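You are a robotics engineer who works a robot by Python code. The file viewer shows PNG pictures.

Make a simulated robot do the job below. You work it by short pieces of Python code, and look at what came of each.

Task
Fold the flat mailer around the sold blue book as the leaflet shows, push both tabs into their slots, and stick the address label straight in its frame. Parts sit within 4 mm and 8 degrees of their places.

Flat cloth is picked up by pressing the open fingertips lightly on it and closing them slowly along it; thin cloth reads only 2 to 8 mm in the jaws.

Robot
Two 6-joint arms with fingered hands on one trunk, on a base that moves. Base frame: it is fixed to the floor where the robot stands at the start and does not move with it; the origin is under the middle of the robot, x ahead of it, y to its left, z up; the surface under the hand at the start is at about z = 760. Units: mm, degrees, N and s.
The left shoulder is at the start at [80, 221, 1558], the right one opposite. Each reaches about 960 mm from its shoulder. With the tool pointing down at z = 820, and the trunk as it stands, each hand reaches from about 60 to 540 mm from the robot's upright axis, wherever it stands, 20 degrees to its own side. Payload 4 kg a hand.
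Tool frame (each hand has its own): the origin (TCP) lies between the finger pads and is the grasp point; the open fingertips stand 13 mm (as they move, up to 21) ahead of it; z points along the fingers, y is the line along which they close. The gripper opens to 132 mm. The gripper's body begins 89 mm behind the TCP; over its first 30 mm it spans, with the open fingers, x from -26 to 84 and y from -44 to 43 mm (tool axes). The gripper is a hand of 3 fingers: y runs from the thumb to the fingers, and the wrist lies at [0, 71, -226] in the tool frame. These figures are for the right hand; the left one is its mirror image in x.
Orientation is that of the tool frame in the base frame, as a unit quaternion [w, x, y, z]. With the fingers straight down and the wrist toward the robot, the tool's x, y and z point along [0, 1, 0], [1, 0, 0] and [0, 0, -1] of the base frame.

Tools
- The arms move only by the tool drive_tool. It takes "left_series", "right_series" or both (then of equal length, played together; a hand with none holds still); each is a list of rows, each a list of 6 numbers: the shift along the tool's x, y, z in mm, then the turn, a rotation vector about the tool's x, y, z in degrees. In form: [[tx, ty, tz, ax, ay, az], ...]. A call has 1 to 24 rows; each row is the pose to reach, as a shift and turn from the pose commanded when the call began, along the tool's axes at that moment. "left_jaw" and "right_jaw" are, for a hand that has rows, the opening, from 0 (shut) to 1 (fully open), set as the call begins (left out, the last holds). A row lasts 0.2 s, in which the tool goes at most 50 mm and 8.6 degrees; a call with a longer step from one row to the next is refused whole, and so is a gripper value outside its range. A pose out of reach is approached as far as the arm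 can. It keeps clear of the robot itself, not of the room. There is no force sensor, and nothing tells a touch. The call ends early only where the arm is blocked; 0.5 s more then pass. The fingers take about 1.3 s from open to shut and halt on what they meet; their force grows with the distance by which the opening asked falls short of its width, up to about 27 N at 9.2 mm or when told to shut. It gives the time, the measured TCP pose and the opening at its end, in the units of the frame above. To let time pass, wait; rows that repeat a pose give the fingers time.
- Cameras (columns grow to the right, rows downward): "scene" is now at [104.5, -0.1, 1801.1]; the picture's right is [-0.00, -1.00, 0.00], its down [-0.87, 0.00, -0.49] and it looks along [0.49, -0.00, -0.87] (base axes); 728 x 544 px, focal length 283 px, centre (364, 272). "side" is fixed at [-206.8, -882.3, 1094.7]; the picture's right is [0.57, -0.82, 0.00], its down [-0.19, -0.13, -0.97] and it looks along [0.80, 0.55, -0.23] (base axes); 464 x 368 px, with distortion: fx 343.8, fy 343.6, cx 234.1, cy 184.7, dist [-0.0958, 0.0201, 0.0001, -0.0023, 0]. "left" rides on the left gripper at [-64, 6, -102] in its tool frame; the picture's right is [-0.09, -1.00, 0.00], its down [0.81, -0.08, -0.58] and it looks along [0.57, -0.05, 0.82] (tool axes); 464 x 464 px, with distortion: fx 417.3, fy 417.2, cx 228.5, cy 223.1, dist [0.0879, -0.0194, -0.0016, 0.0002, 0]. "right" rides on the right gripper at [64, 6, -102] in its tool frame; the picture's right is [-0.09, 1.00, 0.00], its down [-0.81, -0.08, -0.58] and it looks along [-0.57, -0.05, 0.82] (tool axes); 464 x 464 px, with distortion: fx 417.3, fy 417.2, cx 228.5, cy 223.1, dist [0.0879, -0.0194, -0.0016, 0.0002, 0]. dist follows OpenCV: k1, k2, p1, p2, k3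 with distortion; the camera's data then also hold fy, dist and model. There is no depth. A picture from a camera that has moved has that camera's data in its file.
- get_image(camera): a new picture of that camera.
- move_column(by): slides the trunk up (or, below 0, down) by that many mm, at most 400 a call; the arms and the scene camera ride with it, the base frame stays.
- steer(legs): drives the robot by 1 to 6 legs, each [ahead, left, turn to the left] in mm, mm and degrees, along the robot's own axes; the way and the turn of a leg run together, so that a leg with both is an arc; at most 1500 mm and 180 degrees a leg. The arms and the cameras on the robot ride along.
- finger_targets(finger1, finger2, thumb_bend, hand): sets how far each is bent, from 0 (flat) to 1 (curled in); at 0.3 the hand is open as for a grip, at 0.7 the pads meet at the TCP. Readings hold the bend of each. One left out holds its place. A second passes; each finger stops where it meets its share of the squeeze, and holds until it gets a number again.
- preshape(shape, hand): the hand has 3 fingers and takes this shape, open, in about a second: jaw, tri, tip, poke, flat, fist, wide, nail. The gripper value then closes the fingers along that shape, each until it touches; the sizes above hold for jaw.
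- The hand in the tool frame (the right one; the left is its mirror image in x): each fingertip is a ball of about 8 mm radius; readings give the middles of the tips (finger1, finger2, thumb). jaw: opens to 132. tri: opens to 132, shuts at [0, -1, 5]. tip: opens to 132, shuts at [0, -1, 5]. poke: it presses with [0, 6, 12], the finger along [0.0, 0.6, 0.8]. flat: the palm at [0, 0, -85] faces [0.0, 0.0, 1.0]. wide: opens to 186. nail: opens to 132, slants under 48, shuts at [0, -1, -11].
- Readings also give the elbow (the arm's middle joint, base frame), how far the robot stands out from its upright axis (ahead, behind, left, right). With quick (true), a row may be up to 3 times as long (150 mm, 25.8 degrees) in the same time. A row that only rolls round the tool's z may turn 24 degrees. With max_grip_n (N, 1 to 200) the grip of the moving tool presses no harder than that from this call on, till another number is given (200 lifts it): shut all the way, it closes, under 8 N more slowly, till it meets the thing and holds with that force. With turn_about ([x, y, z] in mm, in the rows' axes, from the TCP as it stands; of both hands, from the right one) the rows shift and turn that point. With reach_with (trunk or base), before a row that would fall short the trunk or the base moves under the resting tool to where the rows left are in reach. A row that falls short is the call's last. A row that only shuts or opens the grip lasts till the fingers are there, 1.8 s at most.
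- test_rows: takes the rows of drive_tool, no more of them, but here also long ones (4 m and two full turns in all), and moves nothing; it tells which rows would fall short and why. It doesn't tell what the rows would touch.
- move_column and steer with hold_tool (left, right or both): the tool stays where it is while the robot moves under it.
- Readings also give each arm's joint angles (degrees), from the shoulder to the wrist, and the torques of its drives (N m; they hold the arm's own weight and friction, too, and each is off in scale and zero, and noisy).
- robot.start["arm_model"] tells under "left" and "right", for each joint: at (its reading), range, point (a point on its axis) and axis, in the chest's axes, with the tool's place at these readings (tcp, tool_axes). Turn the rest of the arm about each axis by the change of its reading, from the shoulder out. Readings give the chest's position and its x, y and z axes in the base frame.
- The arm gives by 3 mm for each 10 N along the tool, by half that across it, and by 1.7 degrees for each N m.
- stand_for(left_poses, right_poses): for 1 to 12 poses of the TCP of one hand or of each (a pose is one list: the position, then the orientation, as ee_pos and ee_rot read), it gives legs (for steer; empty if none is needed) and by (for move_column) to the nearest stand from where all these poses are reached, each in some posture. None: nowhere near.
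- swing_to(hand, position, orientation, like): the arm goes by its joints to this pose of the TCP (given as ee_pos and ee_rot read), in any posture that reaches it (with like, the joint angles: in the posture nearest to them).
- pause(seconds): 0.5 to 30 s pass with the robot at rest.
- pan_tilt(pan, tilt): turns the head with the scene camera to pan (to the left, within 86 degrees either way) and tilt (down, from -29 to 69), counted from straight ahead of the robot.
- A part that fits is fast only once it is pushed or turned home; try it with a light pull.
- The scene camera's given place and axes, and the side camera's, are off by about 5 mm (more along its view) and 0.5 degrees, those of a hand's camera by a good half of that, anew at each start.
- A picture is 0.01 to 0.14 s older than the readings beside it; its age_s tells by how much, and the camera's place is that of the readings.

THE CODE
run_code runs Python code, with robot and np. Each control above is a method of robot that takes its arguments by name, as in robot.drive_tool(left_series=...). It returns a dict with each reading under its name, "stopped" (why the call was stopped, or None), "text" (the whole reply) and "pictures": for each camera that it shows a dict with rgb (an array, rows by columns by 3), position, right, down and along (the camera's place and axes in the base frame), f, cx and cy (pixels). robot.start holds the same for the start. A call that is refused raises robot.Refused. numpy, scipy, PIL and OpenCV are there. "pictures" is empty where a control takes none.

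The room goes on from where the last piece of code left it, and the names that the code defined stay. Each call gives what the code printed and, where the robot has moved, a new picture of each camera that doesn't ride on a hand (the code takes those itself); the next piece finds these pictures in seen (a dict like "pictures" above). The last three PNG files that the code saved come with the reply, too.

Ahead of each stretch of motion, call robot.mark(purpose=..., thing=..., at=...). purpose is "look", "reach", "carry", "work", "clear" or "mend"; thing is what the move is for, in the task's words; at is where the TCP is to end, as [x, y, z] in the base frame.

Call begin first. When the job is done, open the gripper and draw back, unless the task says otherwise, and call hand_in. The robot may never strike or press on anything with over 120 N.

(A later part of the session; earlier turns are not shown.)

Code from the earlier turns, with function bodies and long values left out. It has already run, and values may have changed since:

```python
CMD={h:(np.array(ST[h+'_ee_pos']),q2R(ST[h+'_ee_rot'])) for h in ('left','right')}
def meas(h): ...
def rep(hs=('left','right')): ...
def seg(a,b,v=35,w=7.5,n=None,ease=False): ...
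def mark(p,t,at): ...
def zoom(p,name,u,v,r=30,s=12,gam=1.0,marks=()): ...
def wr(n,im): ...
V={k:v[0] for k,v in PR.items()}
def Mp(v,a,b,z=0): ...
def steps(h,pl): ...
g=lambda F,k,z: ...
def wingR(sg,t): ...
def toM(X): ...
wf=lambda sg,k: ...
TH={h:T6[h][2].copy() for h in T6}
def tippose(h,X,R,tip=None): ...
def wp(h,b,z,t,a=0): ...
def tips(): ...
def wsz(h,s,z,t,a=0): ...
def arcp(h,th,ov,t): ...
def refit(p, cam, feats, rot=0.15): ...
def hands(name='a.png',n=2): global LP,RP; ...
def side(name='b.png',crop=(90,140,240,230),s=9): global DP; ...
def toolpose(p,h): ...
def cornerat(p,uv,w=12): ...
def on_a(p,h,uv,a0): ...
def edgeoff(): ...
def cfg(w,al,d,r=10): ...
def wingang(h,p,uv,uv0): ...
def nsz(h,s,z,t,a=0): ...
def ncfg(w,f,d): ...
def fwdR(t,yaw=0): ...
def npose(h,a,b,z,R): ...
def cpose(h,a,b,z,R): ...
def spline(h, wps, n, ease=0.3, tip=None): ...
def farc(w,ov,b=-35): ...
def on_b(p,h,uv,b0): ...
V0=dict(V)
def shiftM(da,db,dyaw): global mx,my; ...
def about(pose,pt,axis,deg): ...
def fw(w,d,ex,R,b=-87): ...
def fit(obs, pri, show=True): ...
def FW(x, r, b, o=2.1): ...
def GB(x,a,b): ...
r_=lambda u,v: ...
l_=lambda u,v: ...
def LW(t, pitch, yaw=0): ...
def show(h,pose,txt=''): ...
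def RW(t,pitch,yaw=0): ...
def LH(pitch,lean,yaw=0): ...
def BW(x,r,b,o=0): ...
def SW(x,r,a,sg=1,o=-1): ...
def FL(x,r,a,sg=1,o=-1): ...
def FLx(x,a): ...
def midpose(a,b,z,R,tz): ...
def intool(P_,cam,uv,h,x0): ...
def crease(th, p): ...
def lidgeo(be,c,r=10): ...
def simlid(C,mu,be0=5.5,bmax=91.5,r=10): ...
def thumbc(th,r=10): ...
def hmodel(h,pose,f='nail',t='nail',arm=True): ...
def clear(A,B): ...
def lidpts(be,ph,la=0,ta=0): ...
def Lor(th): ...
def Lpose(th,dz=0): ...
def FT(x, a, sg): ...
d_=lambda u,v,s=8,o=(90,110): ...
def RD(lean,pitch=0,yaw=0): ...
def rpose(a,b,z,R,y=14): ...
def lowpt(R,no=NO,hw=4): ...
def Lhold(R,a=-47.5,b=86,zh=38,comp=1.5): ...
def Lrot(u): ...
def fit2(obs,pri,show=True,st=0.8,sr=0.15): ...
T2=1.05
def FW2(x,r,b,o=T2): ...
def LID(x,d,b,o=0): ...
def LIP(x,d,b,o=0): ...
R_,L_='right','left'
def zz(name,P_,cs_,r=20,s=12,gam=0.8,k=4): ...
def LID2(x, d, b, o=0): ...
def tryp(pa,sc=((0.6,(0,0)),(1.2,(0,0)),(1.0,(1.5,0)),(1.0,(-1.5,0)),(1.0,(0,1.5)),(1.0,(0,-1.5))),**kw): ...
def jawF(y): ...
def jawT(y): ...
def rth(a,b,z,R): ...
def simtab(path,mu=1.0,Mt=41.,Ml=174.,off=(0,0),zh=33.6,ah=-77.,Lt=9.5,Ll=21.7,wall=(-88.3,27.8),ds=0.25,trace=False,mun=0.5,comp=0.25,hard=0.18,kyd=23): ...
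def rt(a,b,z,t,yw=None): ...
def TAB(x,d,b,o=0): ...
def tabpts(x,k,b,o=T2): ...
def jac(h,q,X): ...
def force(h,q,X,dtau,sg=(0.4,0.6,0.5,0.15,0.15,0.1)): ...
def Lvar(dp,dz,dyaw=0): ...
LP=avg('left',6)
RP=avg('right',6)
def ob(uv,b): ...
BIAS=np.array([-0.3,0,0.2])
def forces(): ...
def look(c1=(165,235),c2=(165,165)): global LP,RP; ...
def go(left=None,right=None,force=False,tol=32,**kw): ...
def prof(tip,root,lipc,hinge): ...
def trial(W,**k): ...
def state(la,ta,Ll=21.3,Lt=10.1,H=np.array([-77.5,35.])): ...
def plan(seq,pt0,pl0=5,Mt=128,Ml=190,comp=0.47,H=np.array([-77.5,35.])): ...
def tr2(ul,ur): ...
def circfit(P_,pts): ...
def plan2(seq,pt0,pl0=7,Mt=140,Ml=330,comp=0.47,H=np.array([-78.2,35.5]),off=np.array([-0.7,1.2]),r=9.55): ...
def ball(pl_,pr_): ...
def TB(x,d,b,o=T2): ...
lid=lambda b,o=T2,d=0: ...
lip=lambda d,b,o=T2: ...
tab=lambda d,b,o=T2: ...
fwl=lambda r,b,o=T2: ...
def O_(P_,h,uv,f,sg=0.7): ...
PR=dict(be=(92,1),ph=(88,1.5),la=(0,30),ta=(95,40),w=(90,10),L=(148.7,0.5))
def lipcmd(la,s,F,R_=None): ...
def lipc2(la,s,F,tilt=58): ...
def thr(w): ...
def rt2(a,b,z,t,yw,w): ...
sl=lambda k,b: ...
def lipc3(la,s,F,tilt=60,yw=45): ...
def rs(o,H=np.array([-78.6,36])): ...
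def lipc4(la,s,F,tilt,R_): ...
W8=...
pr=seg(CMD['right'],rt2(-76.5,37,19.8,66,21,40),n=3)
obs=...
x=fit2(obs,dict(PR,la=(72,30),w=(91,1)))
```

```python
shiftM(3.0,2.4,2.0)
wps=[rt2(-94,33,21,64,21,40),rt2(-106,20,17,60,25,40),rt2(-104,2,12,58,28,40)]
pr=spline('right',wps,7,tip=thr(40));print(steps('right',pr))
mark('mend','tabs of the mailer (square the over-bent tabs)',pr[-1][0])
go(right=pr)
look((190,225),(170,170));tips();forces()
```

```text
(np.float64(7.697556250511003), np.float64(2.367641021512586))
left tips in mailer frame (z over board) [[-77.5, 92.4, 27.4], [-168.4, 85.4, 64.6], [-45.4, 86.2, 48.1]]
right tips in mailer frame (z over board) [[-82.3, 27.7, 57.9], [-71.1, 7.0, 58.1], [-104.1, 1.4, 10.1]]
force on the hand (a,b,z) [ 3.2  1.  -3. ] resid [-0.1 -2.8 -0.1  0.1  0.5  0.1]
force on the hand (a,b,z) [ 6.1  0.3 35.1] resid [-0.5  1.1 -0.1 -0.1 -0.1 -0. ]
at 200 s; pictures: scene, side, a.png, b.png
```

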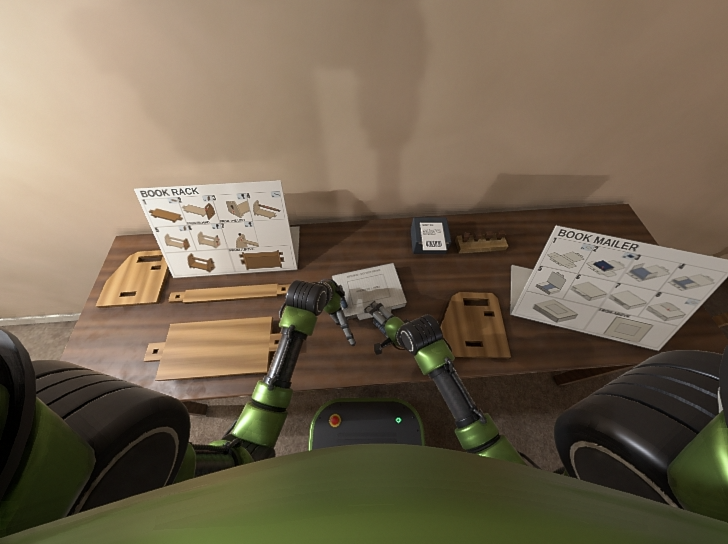

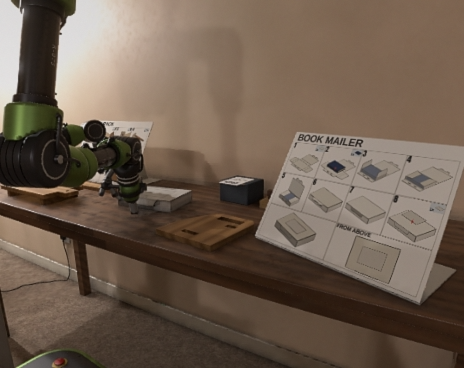

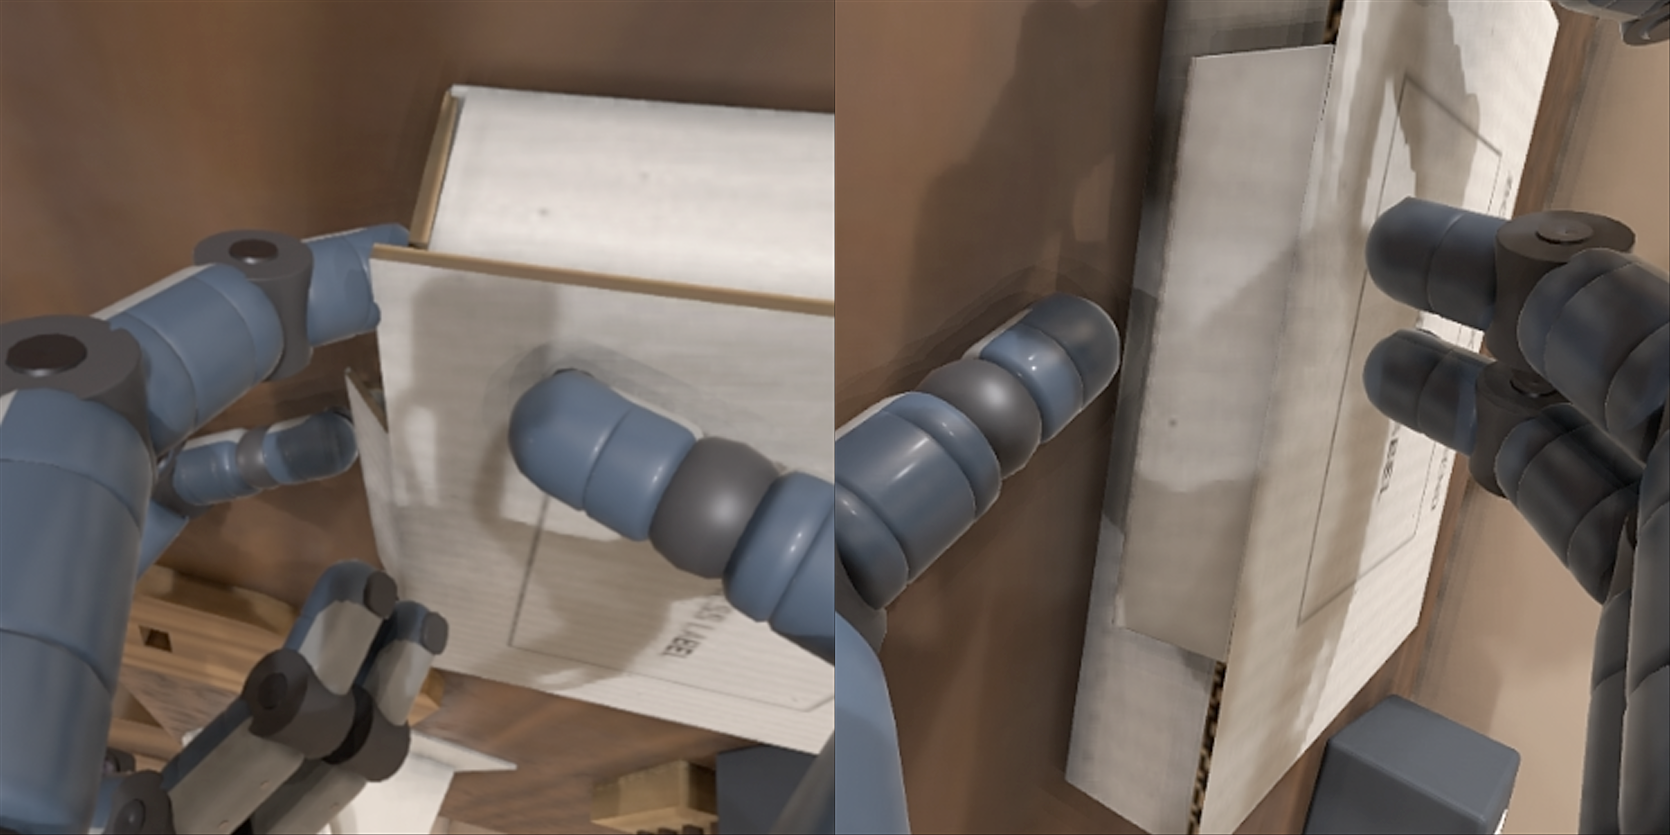

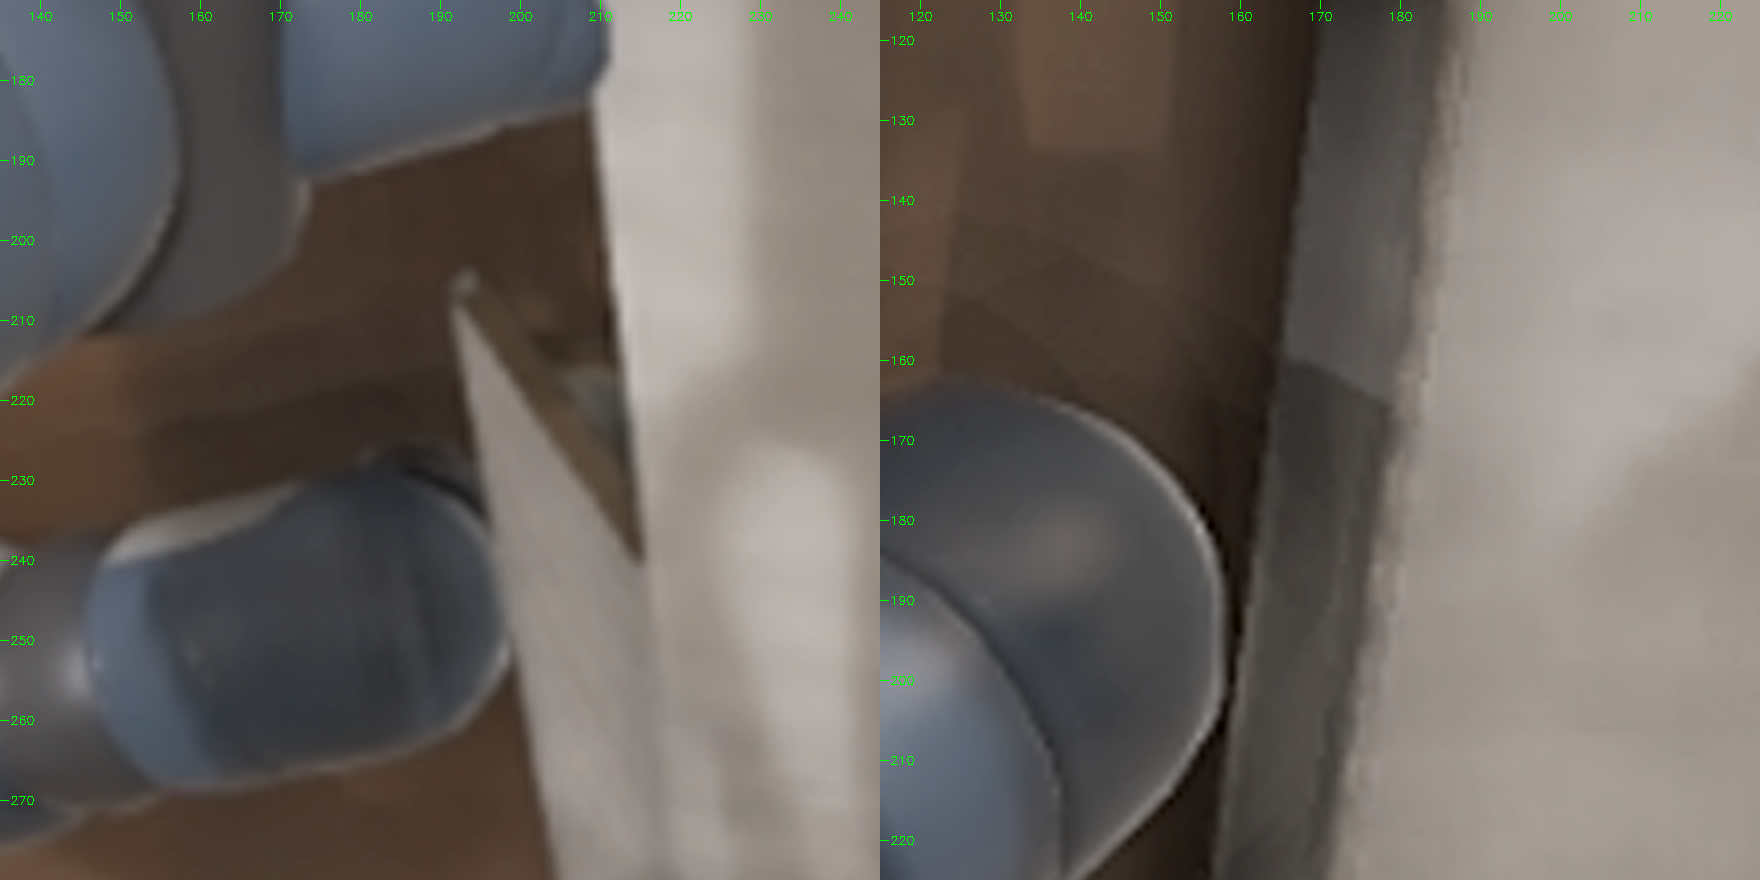

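```python
obs=[O_(LP,L_,(205,143.3),lid(105.5),1.5),O_(LP,L_,(215.5,241),lip(0,56.2),1),O_(LP,L_,(192,208),lip(20.8,50.5)),O_(LP,L_,[(204.5,215.5),(212,217)],lambda x:[TB(x,1.3,45.4,-T2),TB(x,10.1,43.1,-T2)],0.8),O_(LP,L_,[(209.3,182),(217,260)],lambda x:[LID(x,x['L'],100,T2),LID(x,x['L'],-100,T2)],1.5),
O_(RP,R_,((1334-835)/1.8,44/1.8),lid(56.2),1),O_(RP,R_,((1197-835)/1.8,57/1.8),lip(20.8,50.5),1),O_(RP,R_,((1120-835)/1.8,626/1.8),lip(20.8,-50.5),1.2),O_(RP,R_,((1227-835)/1.8,663/1.8),lid(-56.2),1),O_(RP,R_,((1065-835)/1.8,778/1.8),lambda x:(-73.5,-104.4,-1.3),1.5)]
x=fit2(obs,dict(PR,la=(52,30),w=(91,1),ta=(115,20)))
print('K',np.round(LIP(x,20.8,0),1),'ball',tr2((180.5,247),(128.5,192.5)),'Ktri',tr2((192,208),((1197-835)/1.8,57/1.8)),'cmd',toM(CMD['right'][0]+CMD['right'][1]@thr(40)),'hand',toM(meas('right')[0]+meas('right')[1]@thr(40)))
wr('b.png',np.hstack([zoom(LP,None,203,218,20,22,0.5),zoom(LP,None,178,245,40,11,0.5)]))
```

```text
da=0.8(0.8) db=1.5(0.9) dy=0.5(0.3) dz=-0.0(0.3) be=91.9(0.7) ph=88.2(0.8) la=52.0(1.1) ta=108.8(4.3) w=91.0(1.0) L=148.6(0.5) 
 res [2.5, 0.9, 0.6, 1.2, 1.1, 0.8, 0.5, 0.8, 0.4, 0.2] 
 cam [-0.2, 0.7, -0.0, 0.0, -0.0, 0.0, 0.1, -0.8, 0.2, 0.1, 0.0, -0.1]
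K [-90.1   0.   19.4] ball (array([-103.9,    3.6,   11.9]), [0.2, 0.2]) Ktri (array([-90.9,  51.6,  20.3]), [0.4, 0.4]) cmd [-103.7    2.    11.8] hand [-103.7    2.5   10.7]
at 200 s; pictures: b.png
```

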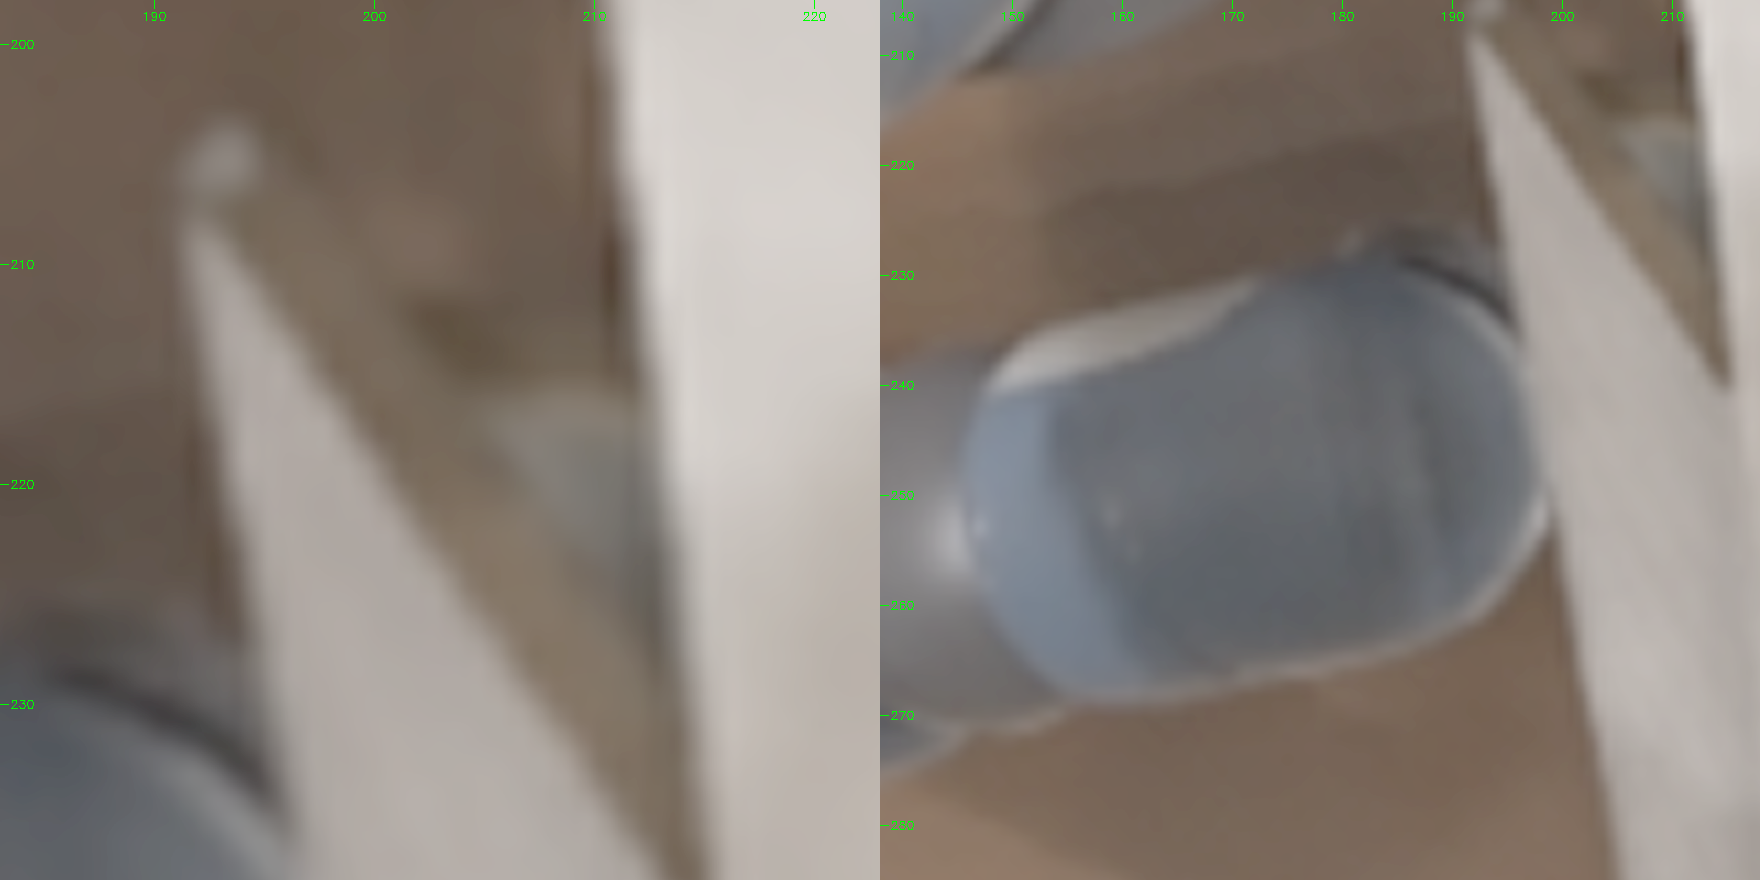

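```python
shiftM(x['da'],x['db'],x['dy'])
P4=[(-99,2,10.0),(-91,4,9.8),(-84,6,9.8),(-86.5,6,15),(-90.5,6,21),(-93,7,27),(-93,9,32.5)]
pr=[rt2(*p_,59 if i<3 else 60,28,40) for i,p_ in enumerate(P4)];pr=pr[:3]+[pr[2]]+pr[3:];print(steps('right',pr))
mark('mend','tabs of the mailer (square the over-bent tabs)',pr[-1][0])
go(right=pr)
look((175,235),(190,160));tips();forces()
```

```text
(np.float64(8.248636250920486), np.float64(1.1093666452003759))
left tips in mailer frame (z over board) [[-77.5, 91.4, 27.4], [-168.5, 85.2, 64.6], [-45.8, 85.2, 47.4]]
right tips in mailer frame (z over board) [[-73.8, 32.0, 78.6], [-62.6, 11.2, 78.7], [-95.2, 6.9, 29.2]]
force on the hand (a,b,z) [ 2.6 -1.5 -5.2] resid [-0.1 -2.7 -0.1  0.1  0.5  0.1]
force on the hand (a,b,z) [ 4.5  2.3 37.8] resid [-0.8  1.3 -0.1 -0.1 -0.1 -0.1]
at 202 s; pictures: scene, side, a.png, b.png
```

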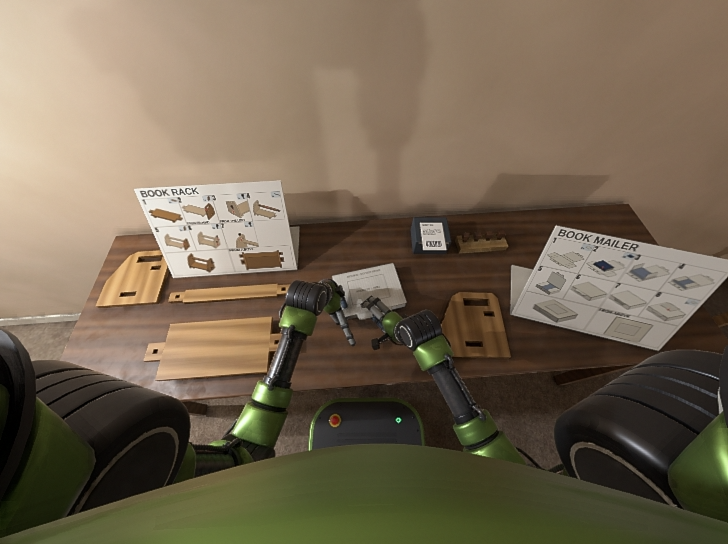

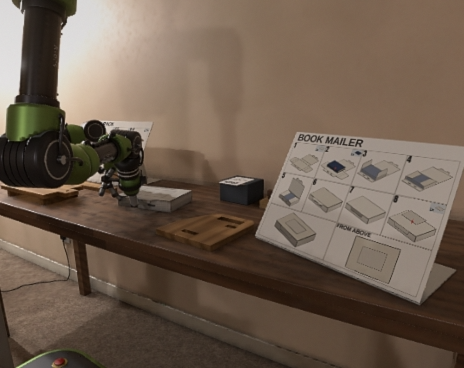

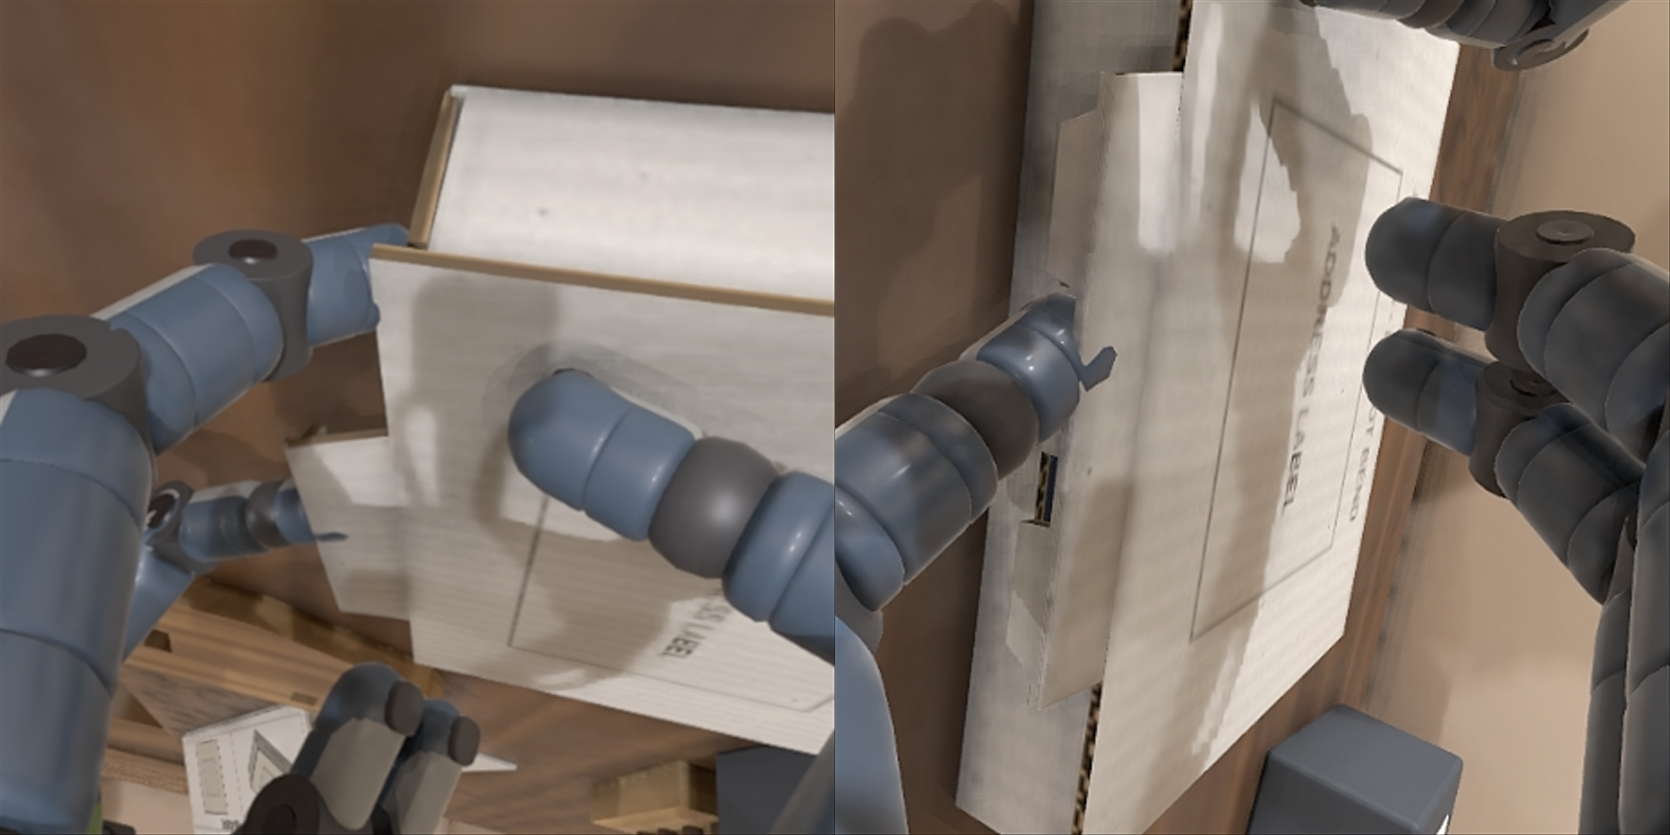

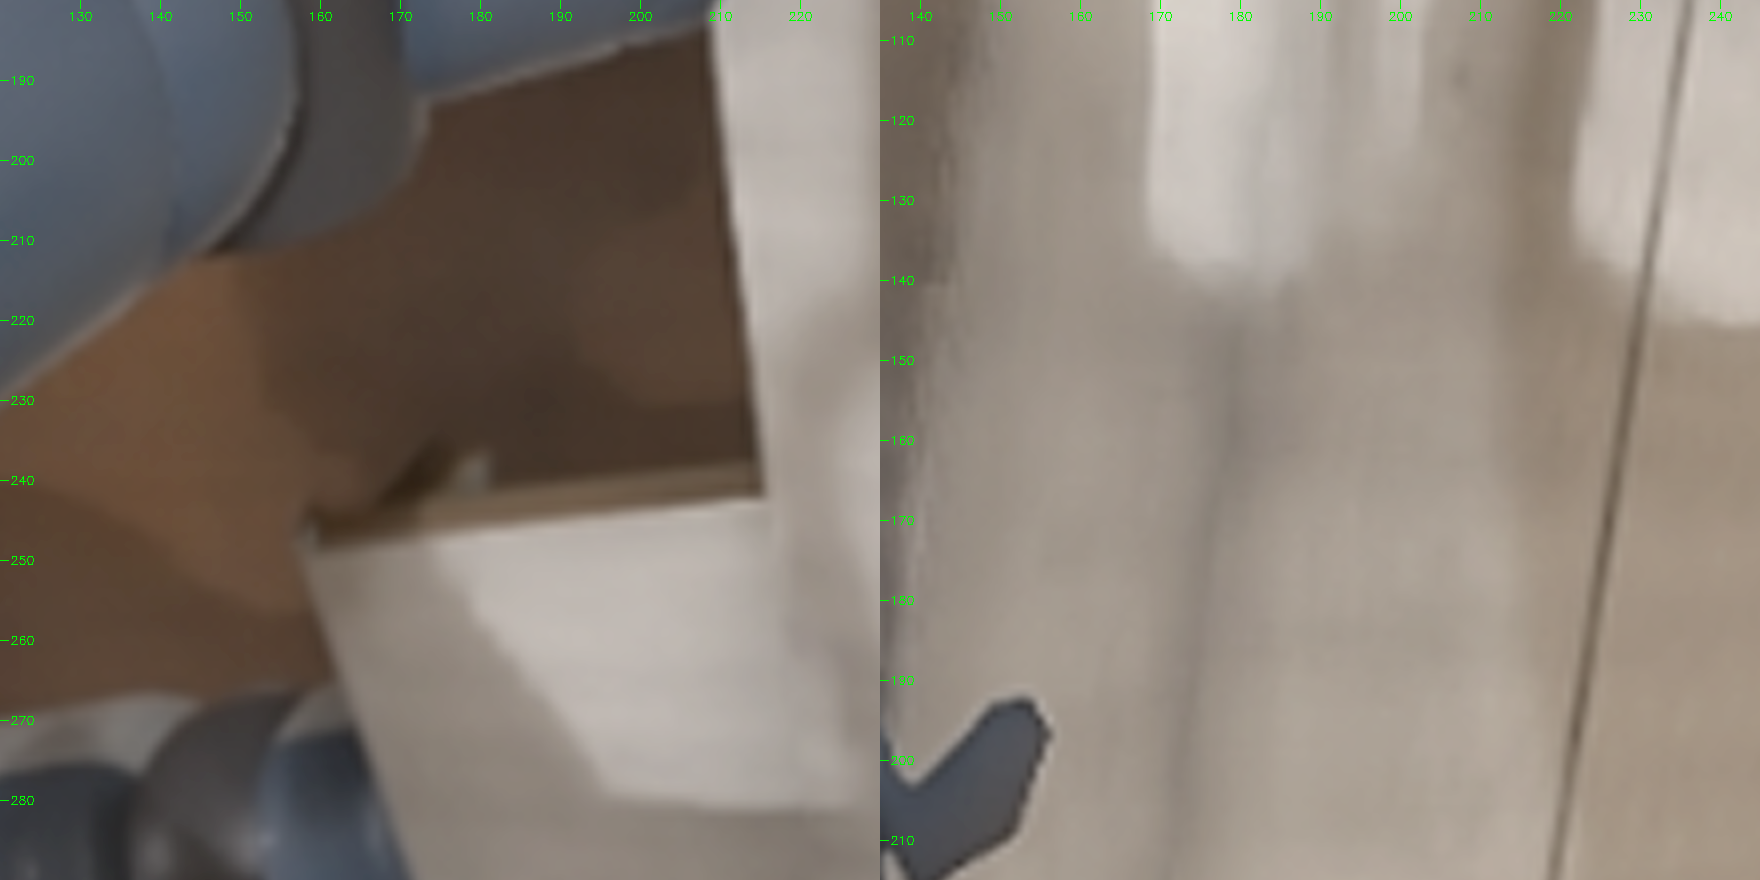

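```python
zz('b.png',RP,[(126,68),(150,42),(192,40),(120,150),(106,291),(100,360),(112,392),(145,381)],r=14,s=16,gam=0.7)
obs=[O_(LP,L_,(205,143.3),lid(105.5),1.5),O_(LP,L_,(215.7,242),lip(0,56.2),0.7),O_(LP,L_,(159.7,248.8),lip(20.8,50.5)),O_(LP,L_,(174.7,234.5),tab(10.1,43.1),0.7),O_(LP,L_,(180.5,236.3),tab(10.1,43.1,-T2),0.7),O_(LP,L_,(414/1.8,663/1.8),lid(-105.5),1.2),
O_(RP,R_,((1183-835)/1.8,72/1.8),lid(56.2),1),O_(RP,R_,((1060-835)/1.8,123/1.8),tab(10.1,43.1),1),O_(RP,R_,((1045-835)/1.8,269/1.8),tab(10.1,20.7),1),O_(RP,R_,((1022-835)/1.8,521/1.8),tab(10.1,-20.7),1),O_(RP,R_,((1103-835)/1.8,683/1.8),lid(-56.2),1),O_(RP,R_,((957-835)/1.8,803/1.8),lambda x:(-73.5,-104.4,-1.3),1.5)]
x=fit2(obs,dict(PR,la=(-10,30),w=(91,1),ta=(115,20)))
print('K',np.round(LIP(x,20.8,0),1),'tip',np.round(TB(x,10.1,0,0),1),'cmd',toM(CMD['right'][0]+CMD['right'][1]@thr(40)),'hand',toM(meas('right')[0]+meas('right')[1]@thr(40)))
```

```text
da=-0.4(0.8) db=-1.4(0.8) dy=-0.2(0.2) dz=-0.0(0.3) be=92.2(0.7) ph=87.9(0.8) la=-8.5(0.8) ta=114.2(1.3) w=91.0(1.0) L=148.8(0.5) 
 res [2.4, 0.9, 0.2, 0.7, 1.0, 0.3, 0.9, 0.5, 2.2, 1.4, 0.3, 0.3] 
 cam [-0.0, 0.5, 0.5, 0.1, -0.0, 0.0, 0.0, -0.5, -0.4, 0.0, 0.0, -0.1]
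K [-98.3   0.   38.7] tip [-95.5   0.   29. ] cmd [-92.7   9.   32.3] hand [-93.9   7.5  30.4]
at 202 s; pictures: b.png
```

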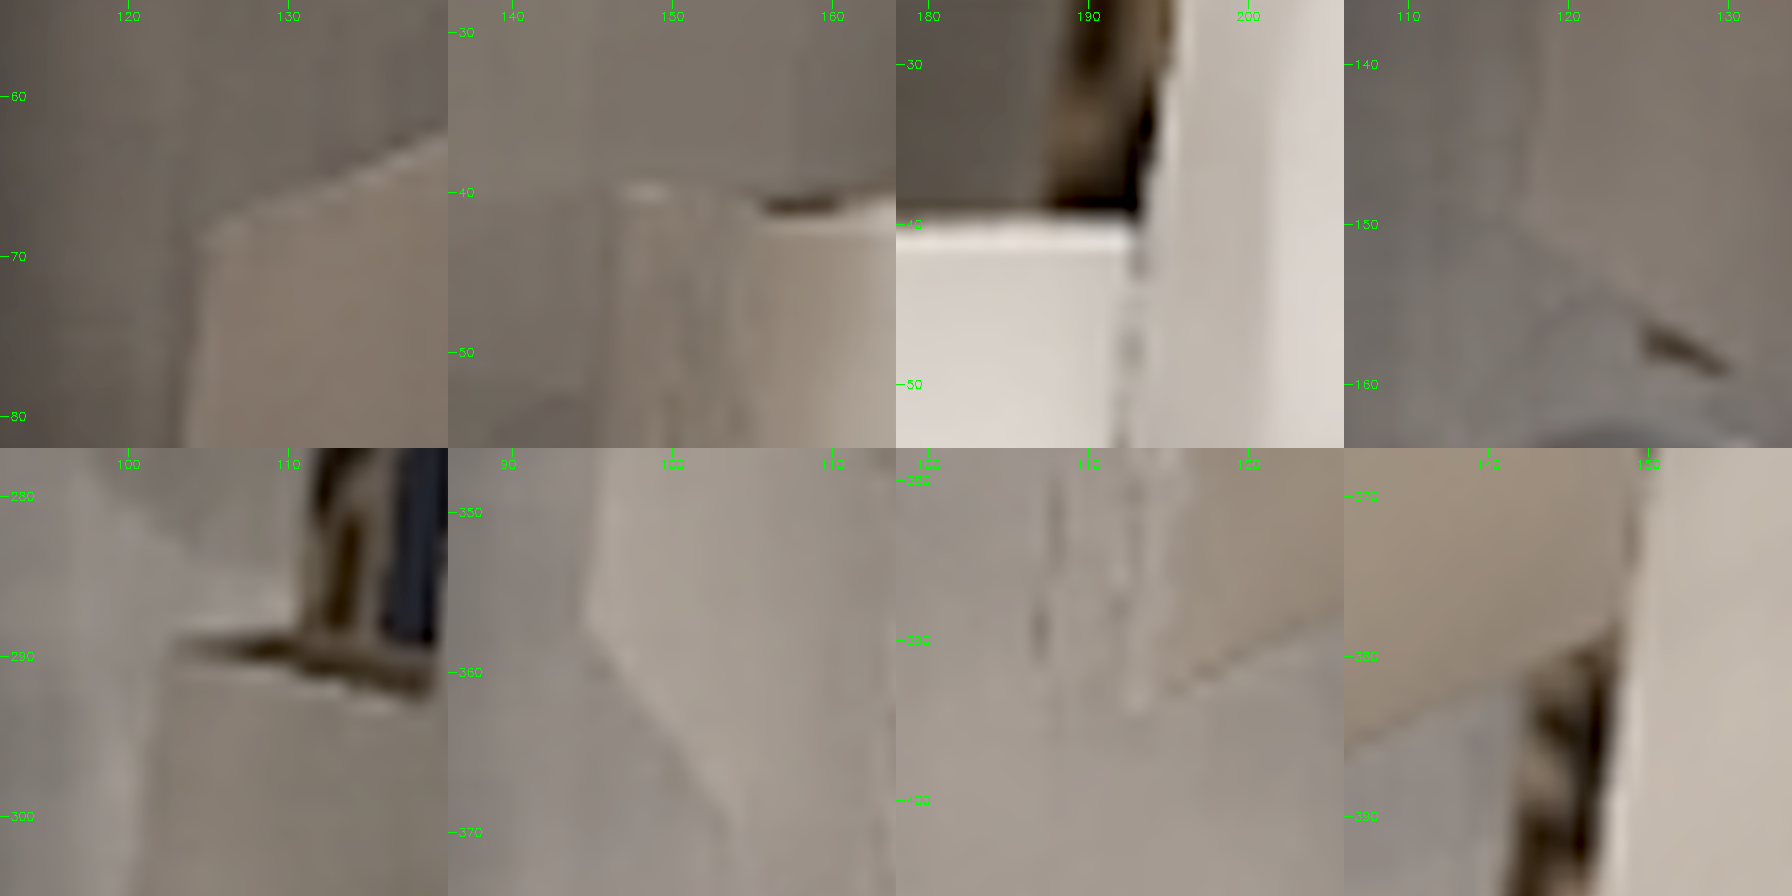

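```python
P5=[(-89,13,31.8,33),(-86,18,31.3,38),(-86,22,31.3,42),(-90,22.3,31.8,42),(-94,21.7,32.3,42),(-97,20.5,32.8,42)]
pr=[rt2(a_,b_,z_,60,y_,40) for a_,b_,z_,y_ in P5];print(steps('right',pr))
mark('mend','tabs of the mailer (square the over-bent tabs)',pr[-1][0])
go(right=pr)
look((175,235),(170,160));tips();forces()
```

```text
(np.float64(6.26836426309256), np.float64(5.000000000000001))
left tips in mailer frame (z over board) [[-77.6, 91.3, 27.2], [-168.5, 85.0, 64.5], [-45.8, 84.9, 47.1]]
right tips in mailer frame (z over board) [[-81.2, 49.3, 79.9], [-65.2, 31.9, 80.1], [-93.8, 20.8, 32.1]]
force on the hand (a,b,z) [ 4.8 -1.9 -6.6] resid [ 0.5 -2.7 -0.1  0.2  0.4  0.1]
force on the hand (a,b,z) [ 3.9  0.2 36.2] resid [-0.7  1.3 -0.2 -0.2 -0.2 -0. ]
at 204 s; pictures: scene, side, a.png, b.png
```

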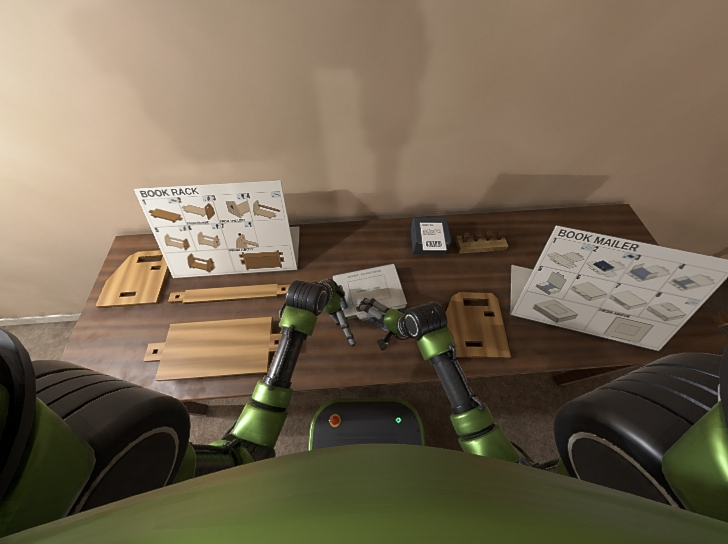

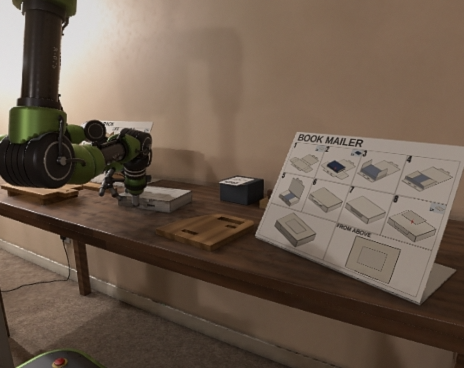

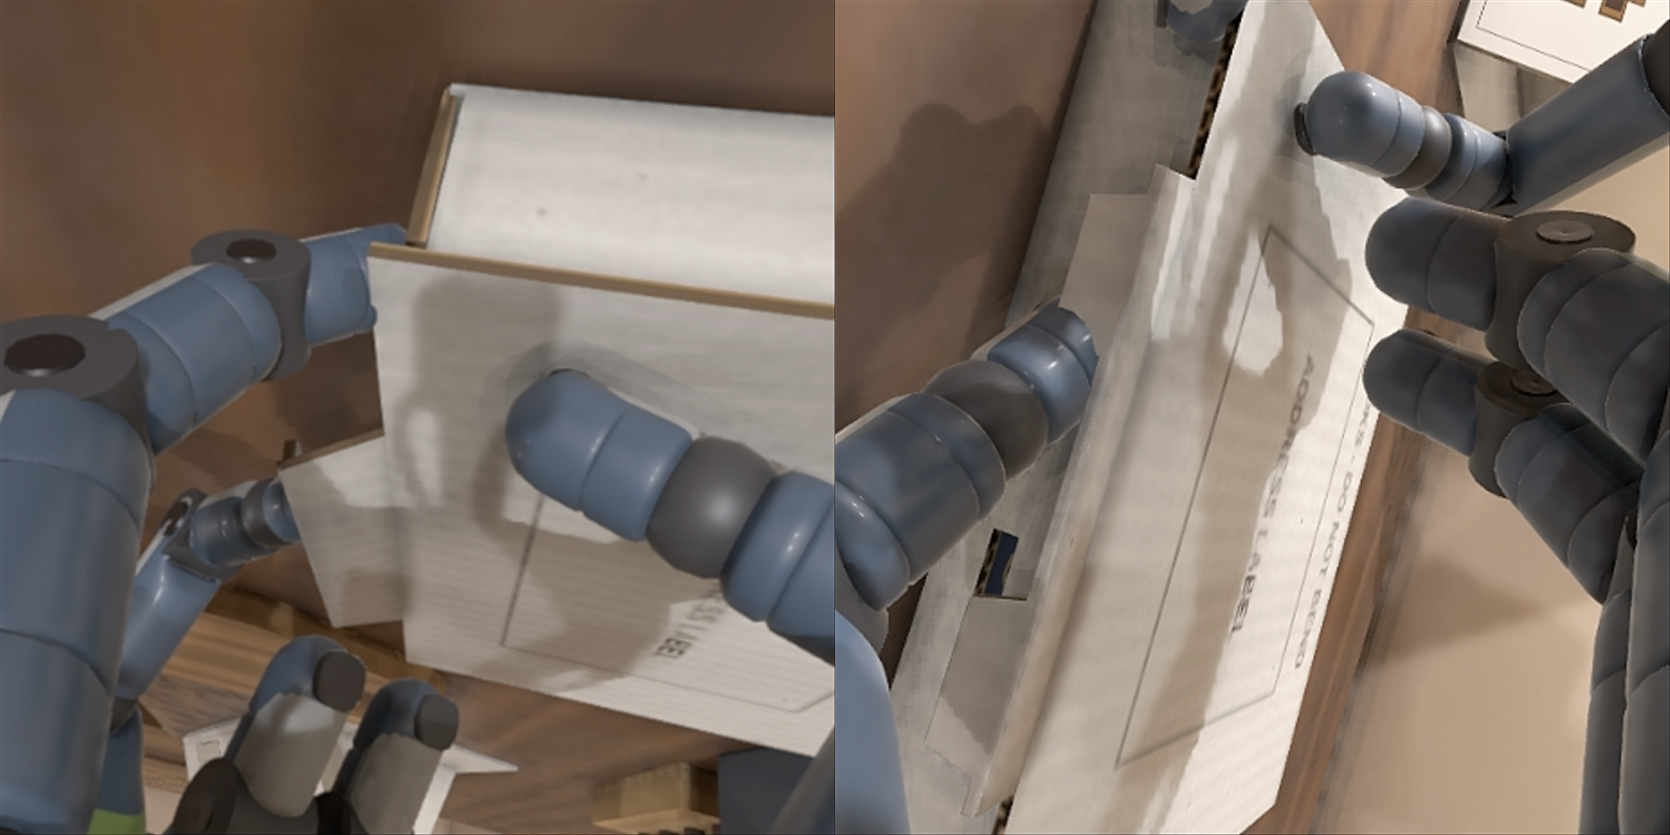

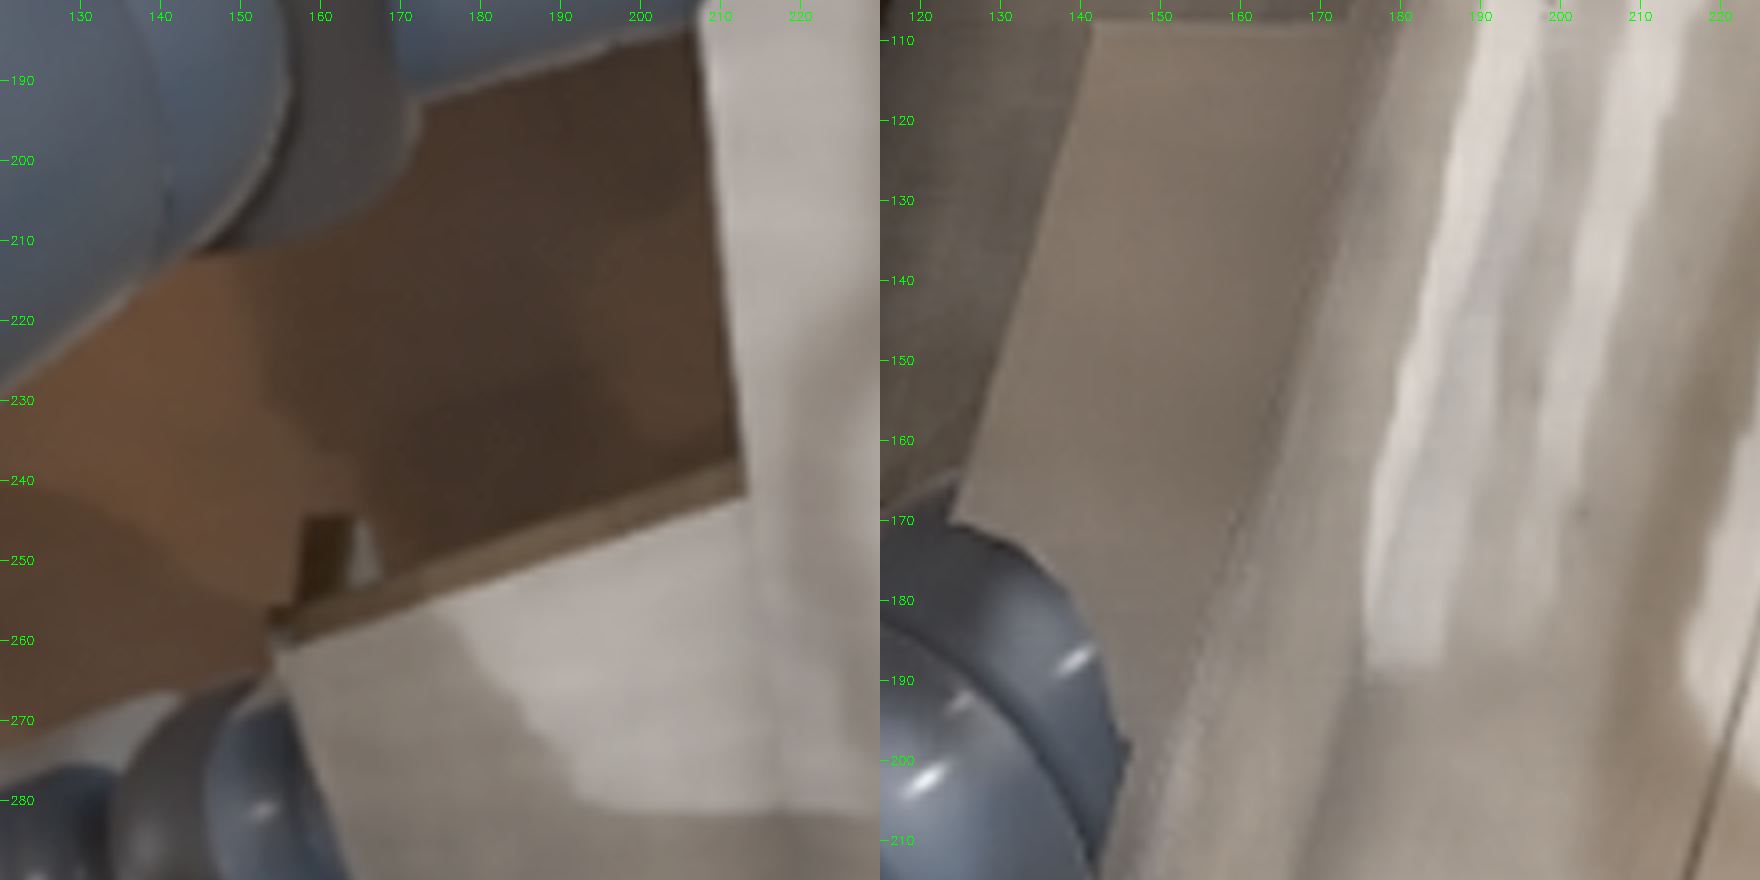

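```python
import inspect
print(BIAS, TH, W8)
look()
rep()
```

```text
[-0.3  0.   0.2] {'left': array([  0., -32., -12.]), 'right': array([ -0.2, -32.4, -12. ])} [(-103, 50.5, 29), (np.float64(-102.8), np.float64(42.2), 29), (np.float64(-101.4), np.float64(34.8), 29), (np.float64(-97.9), np.float64(28.2), 32), (np.float64(-94.5), np.float64(24.6), 40), (np.float64(-90.9), np.float64(22.2), 49), (np.float64(-87.4), np.float64(21.0), 56), (np.float64(-83.8), np.float64(20.7), 60), (np.float64(-79.5), np.float64(21.4), 62)]
left t 204.1 p [500.   55.8 796.6] err [ 6.9  0.5 18.6] ang 2.6 w 23.7 q [ -15.8  -12.   111.6    5.4  -64.1 -148.9] 
   tau [ 0.6 -9.8 -8.4 -1.2 -3.2 -0.5] bend [0.71, 0.05, 0.48] tips [[-11.8, 4.6, 3.0], [12.9, 99.1, -9.4], [-0.1, -23.7, -19.6]]
right t 204.1 p [499.3   1.1 821.4] err [ 2.2  0.9 -1. ] ang 0.5 w 39.2 q [-20.2 -19.2 114.3  11.7 -78.6 -36.2] 
   tau [-0.5  2.9  9.5  1.3  0.2 -0.1] bend [0.58, 0.58, 0.58] tips [[12.2, 27.9, 5.4], [-11.4, 28.1, 5.5], [-0.3, -27.8, 4.3]]
at 204 s; pictures: a.png, b.png
```

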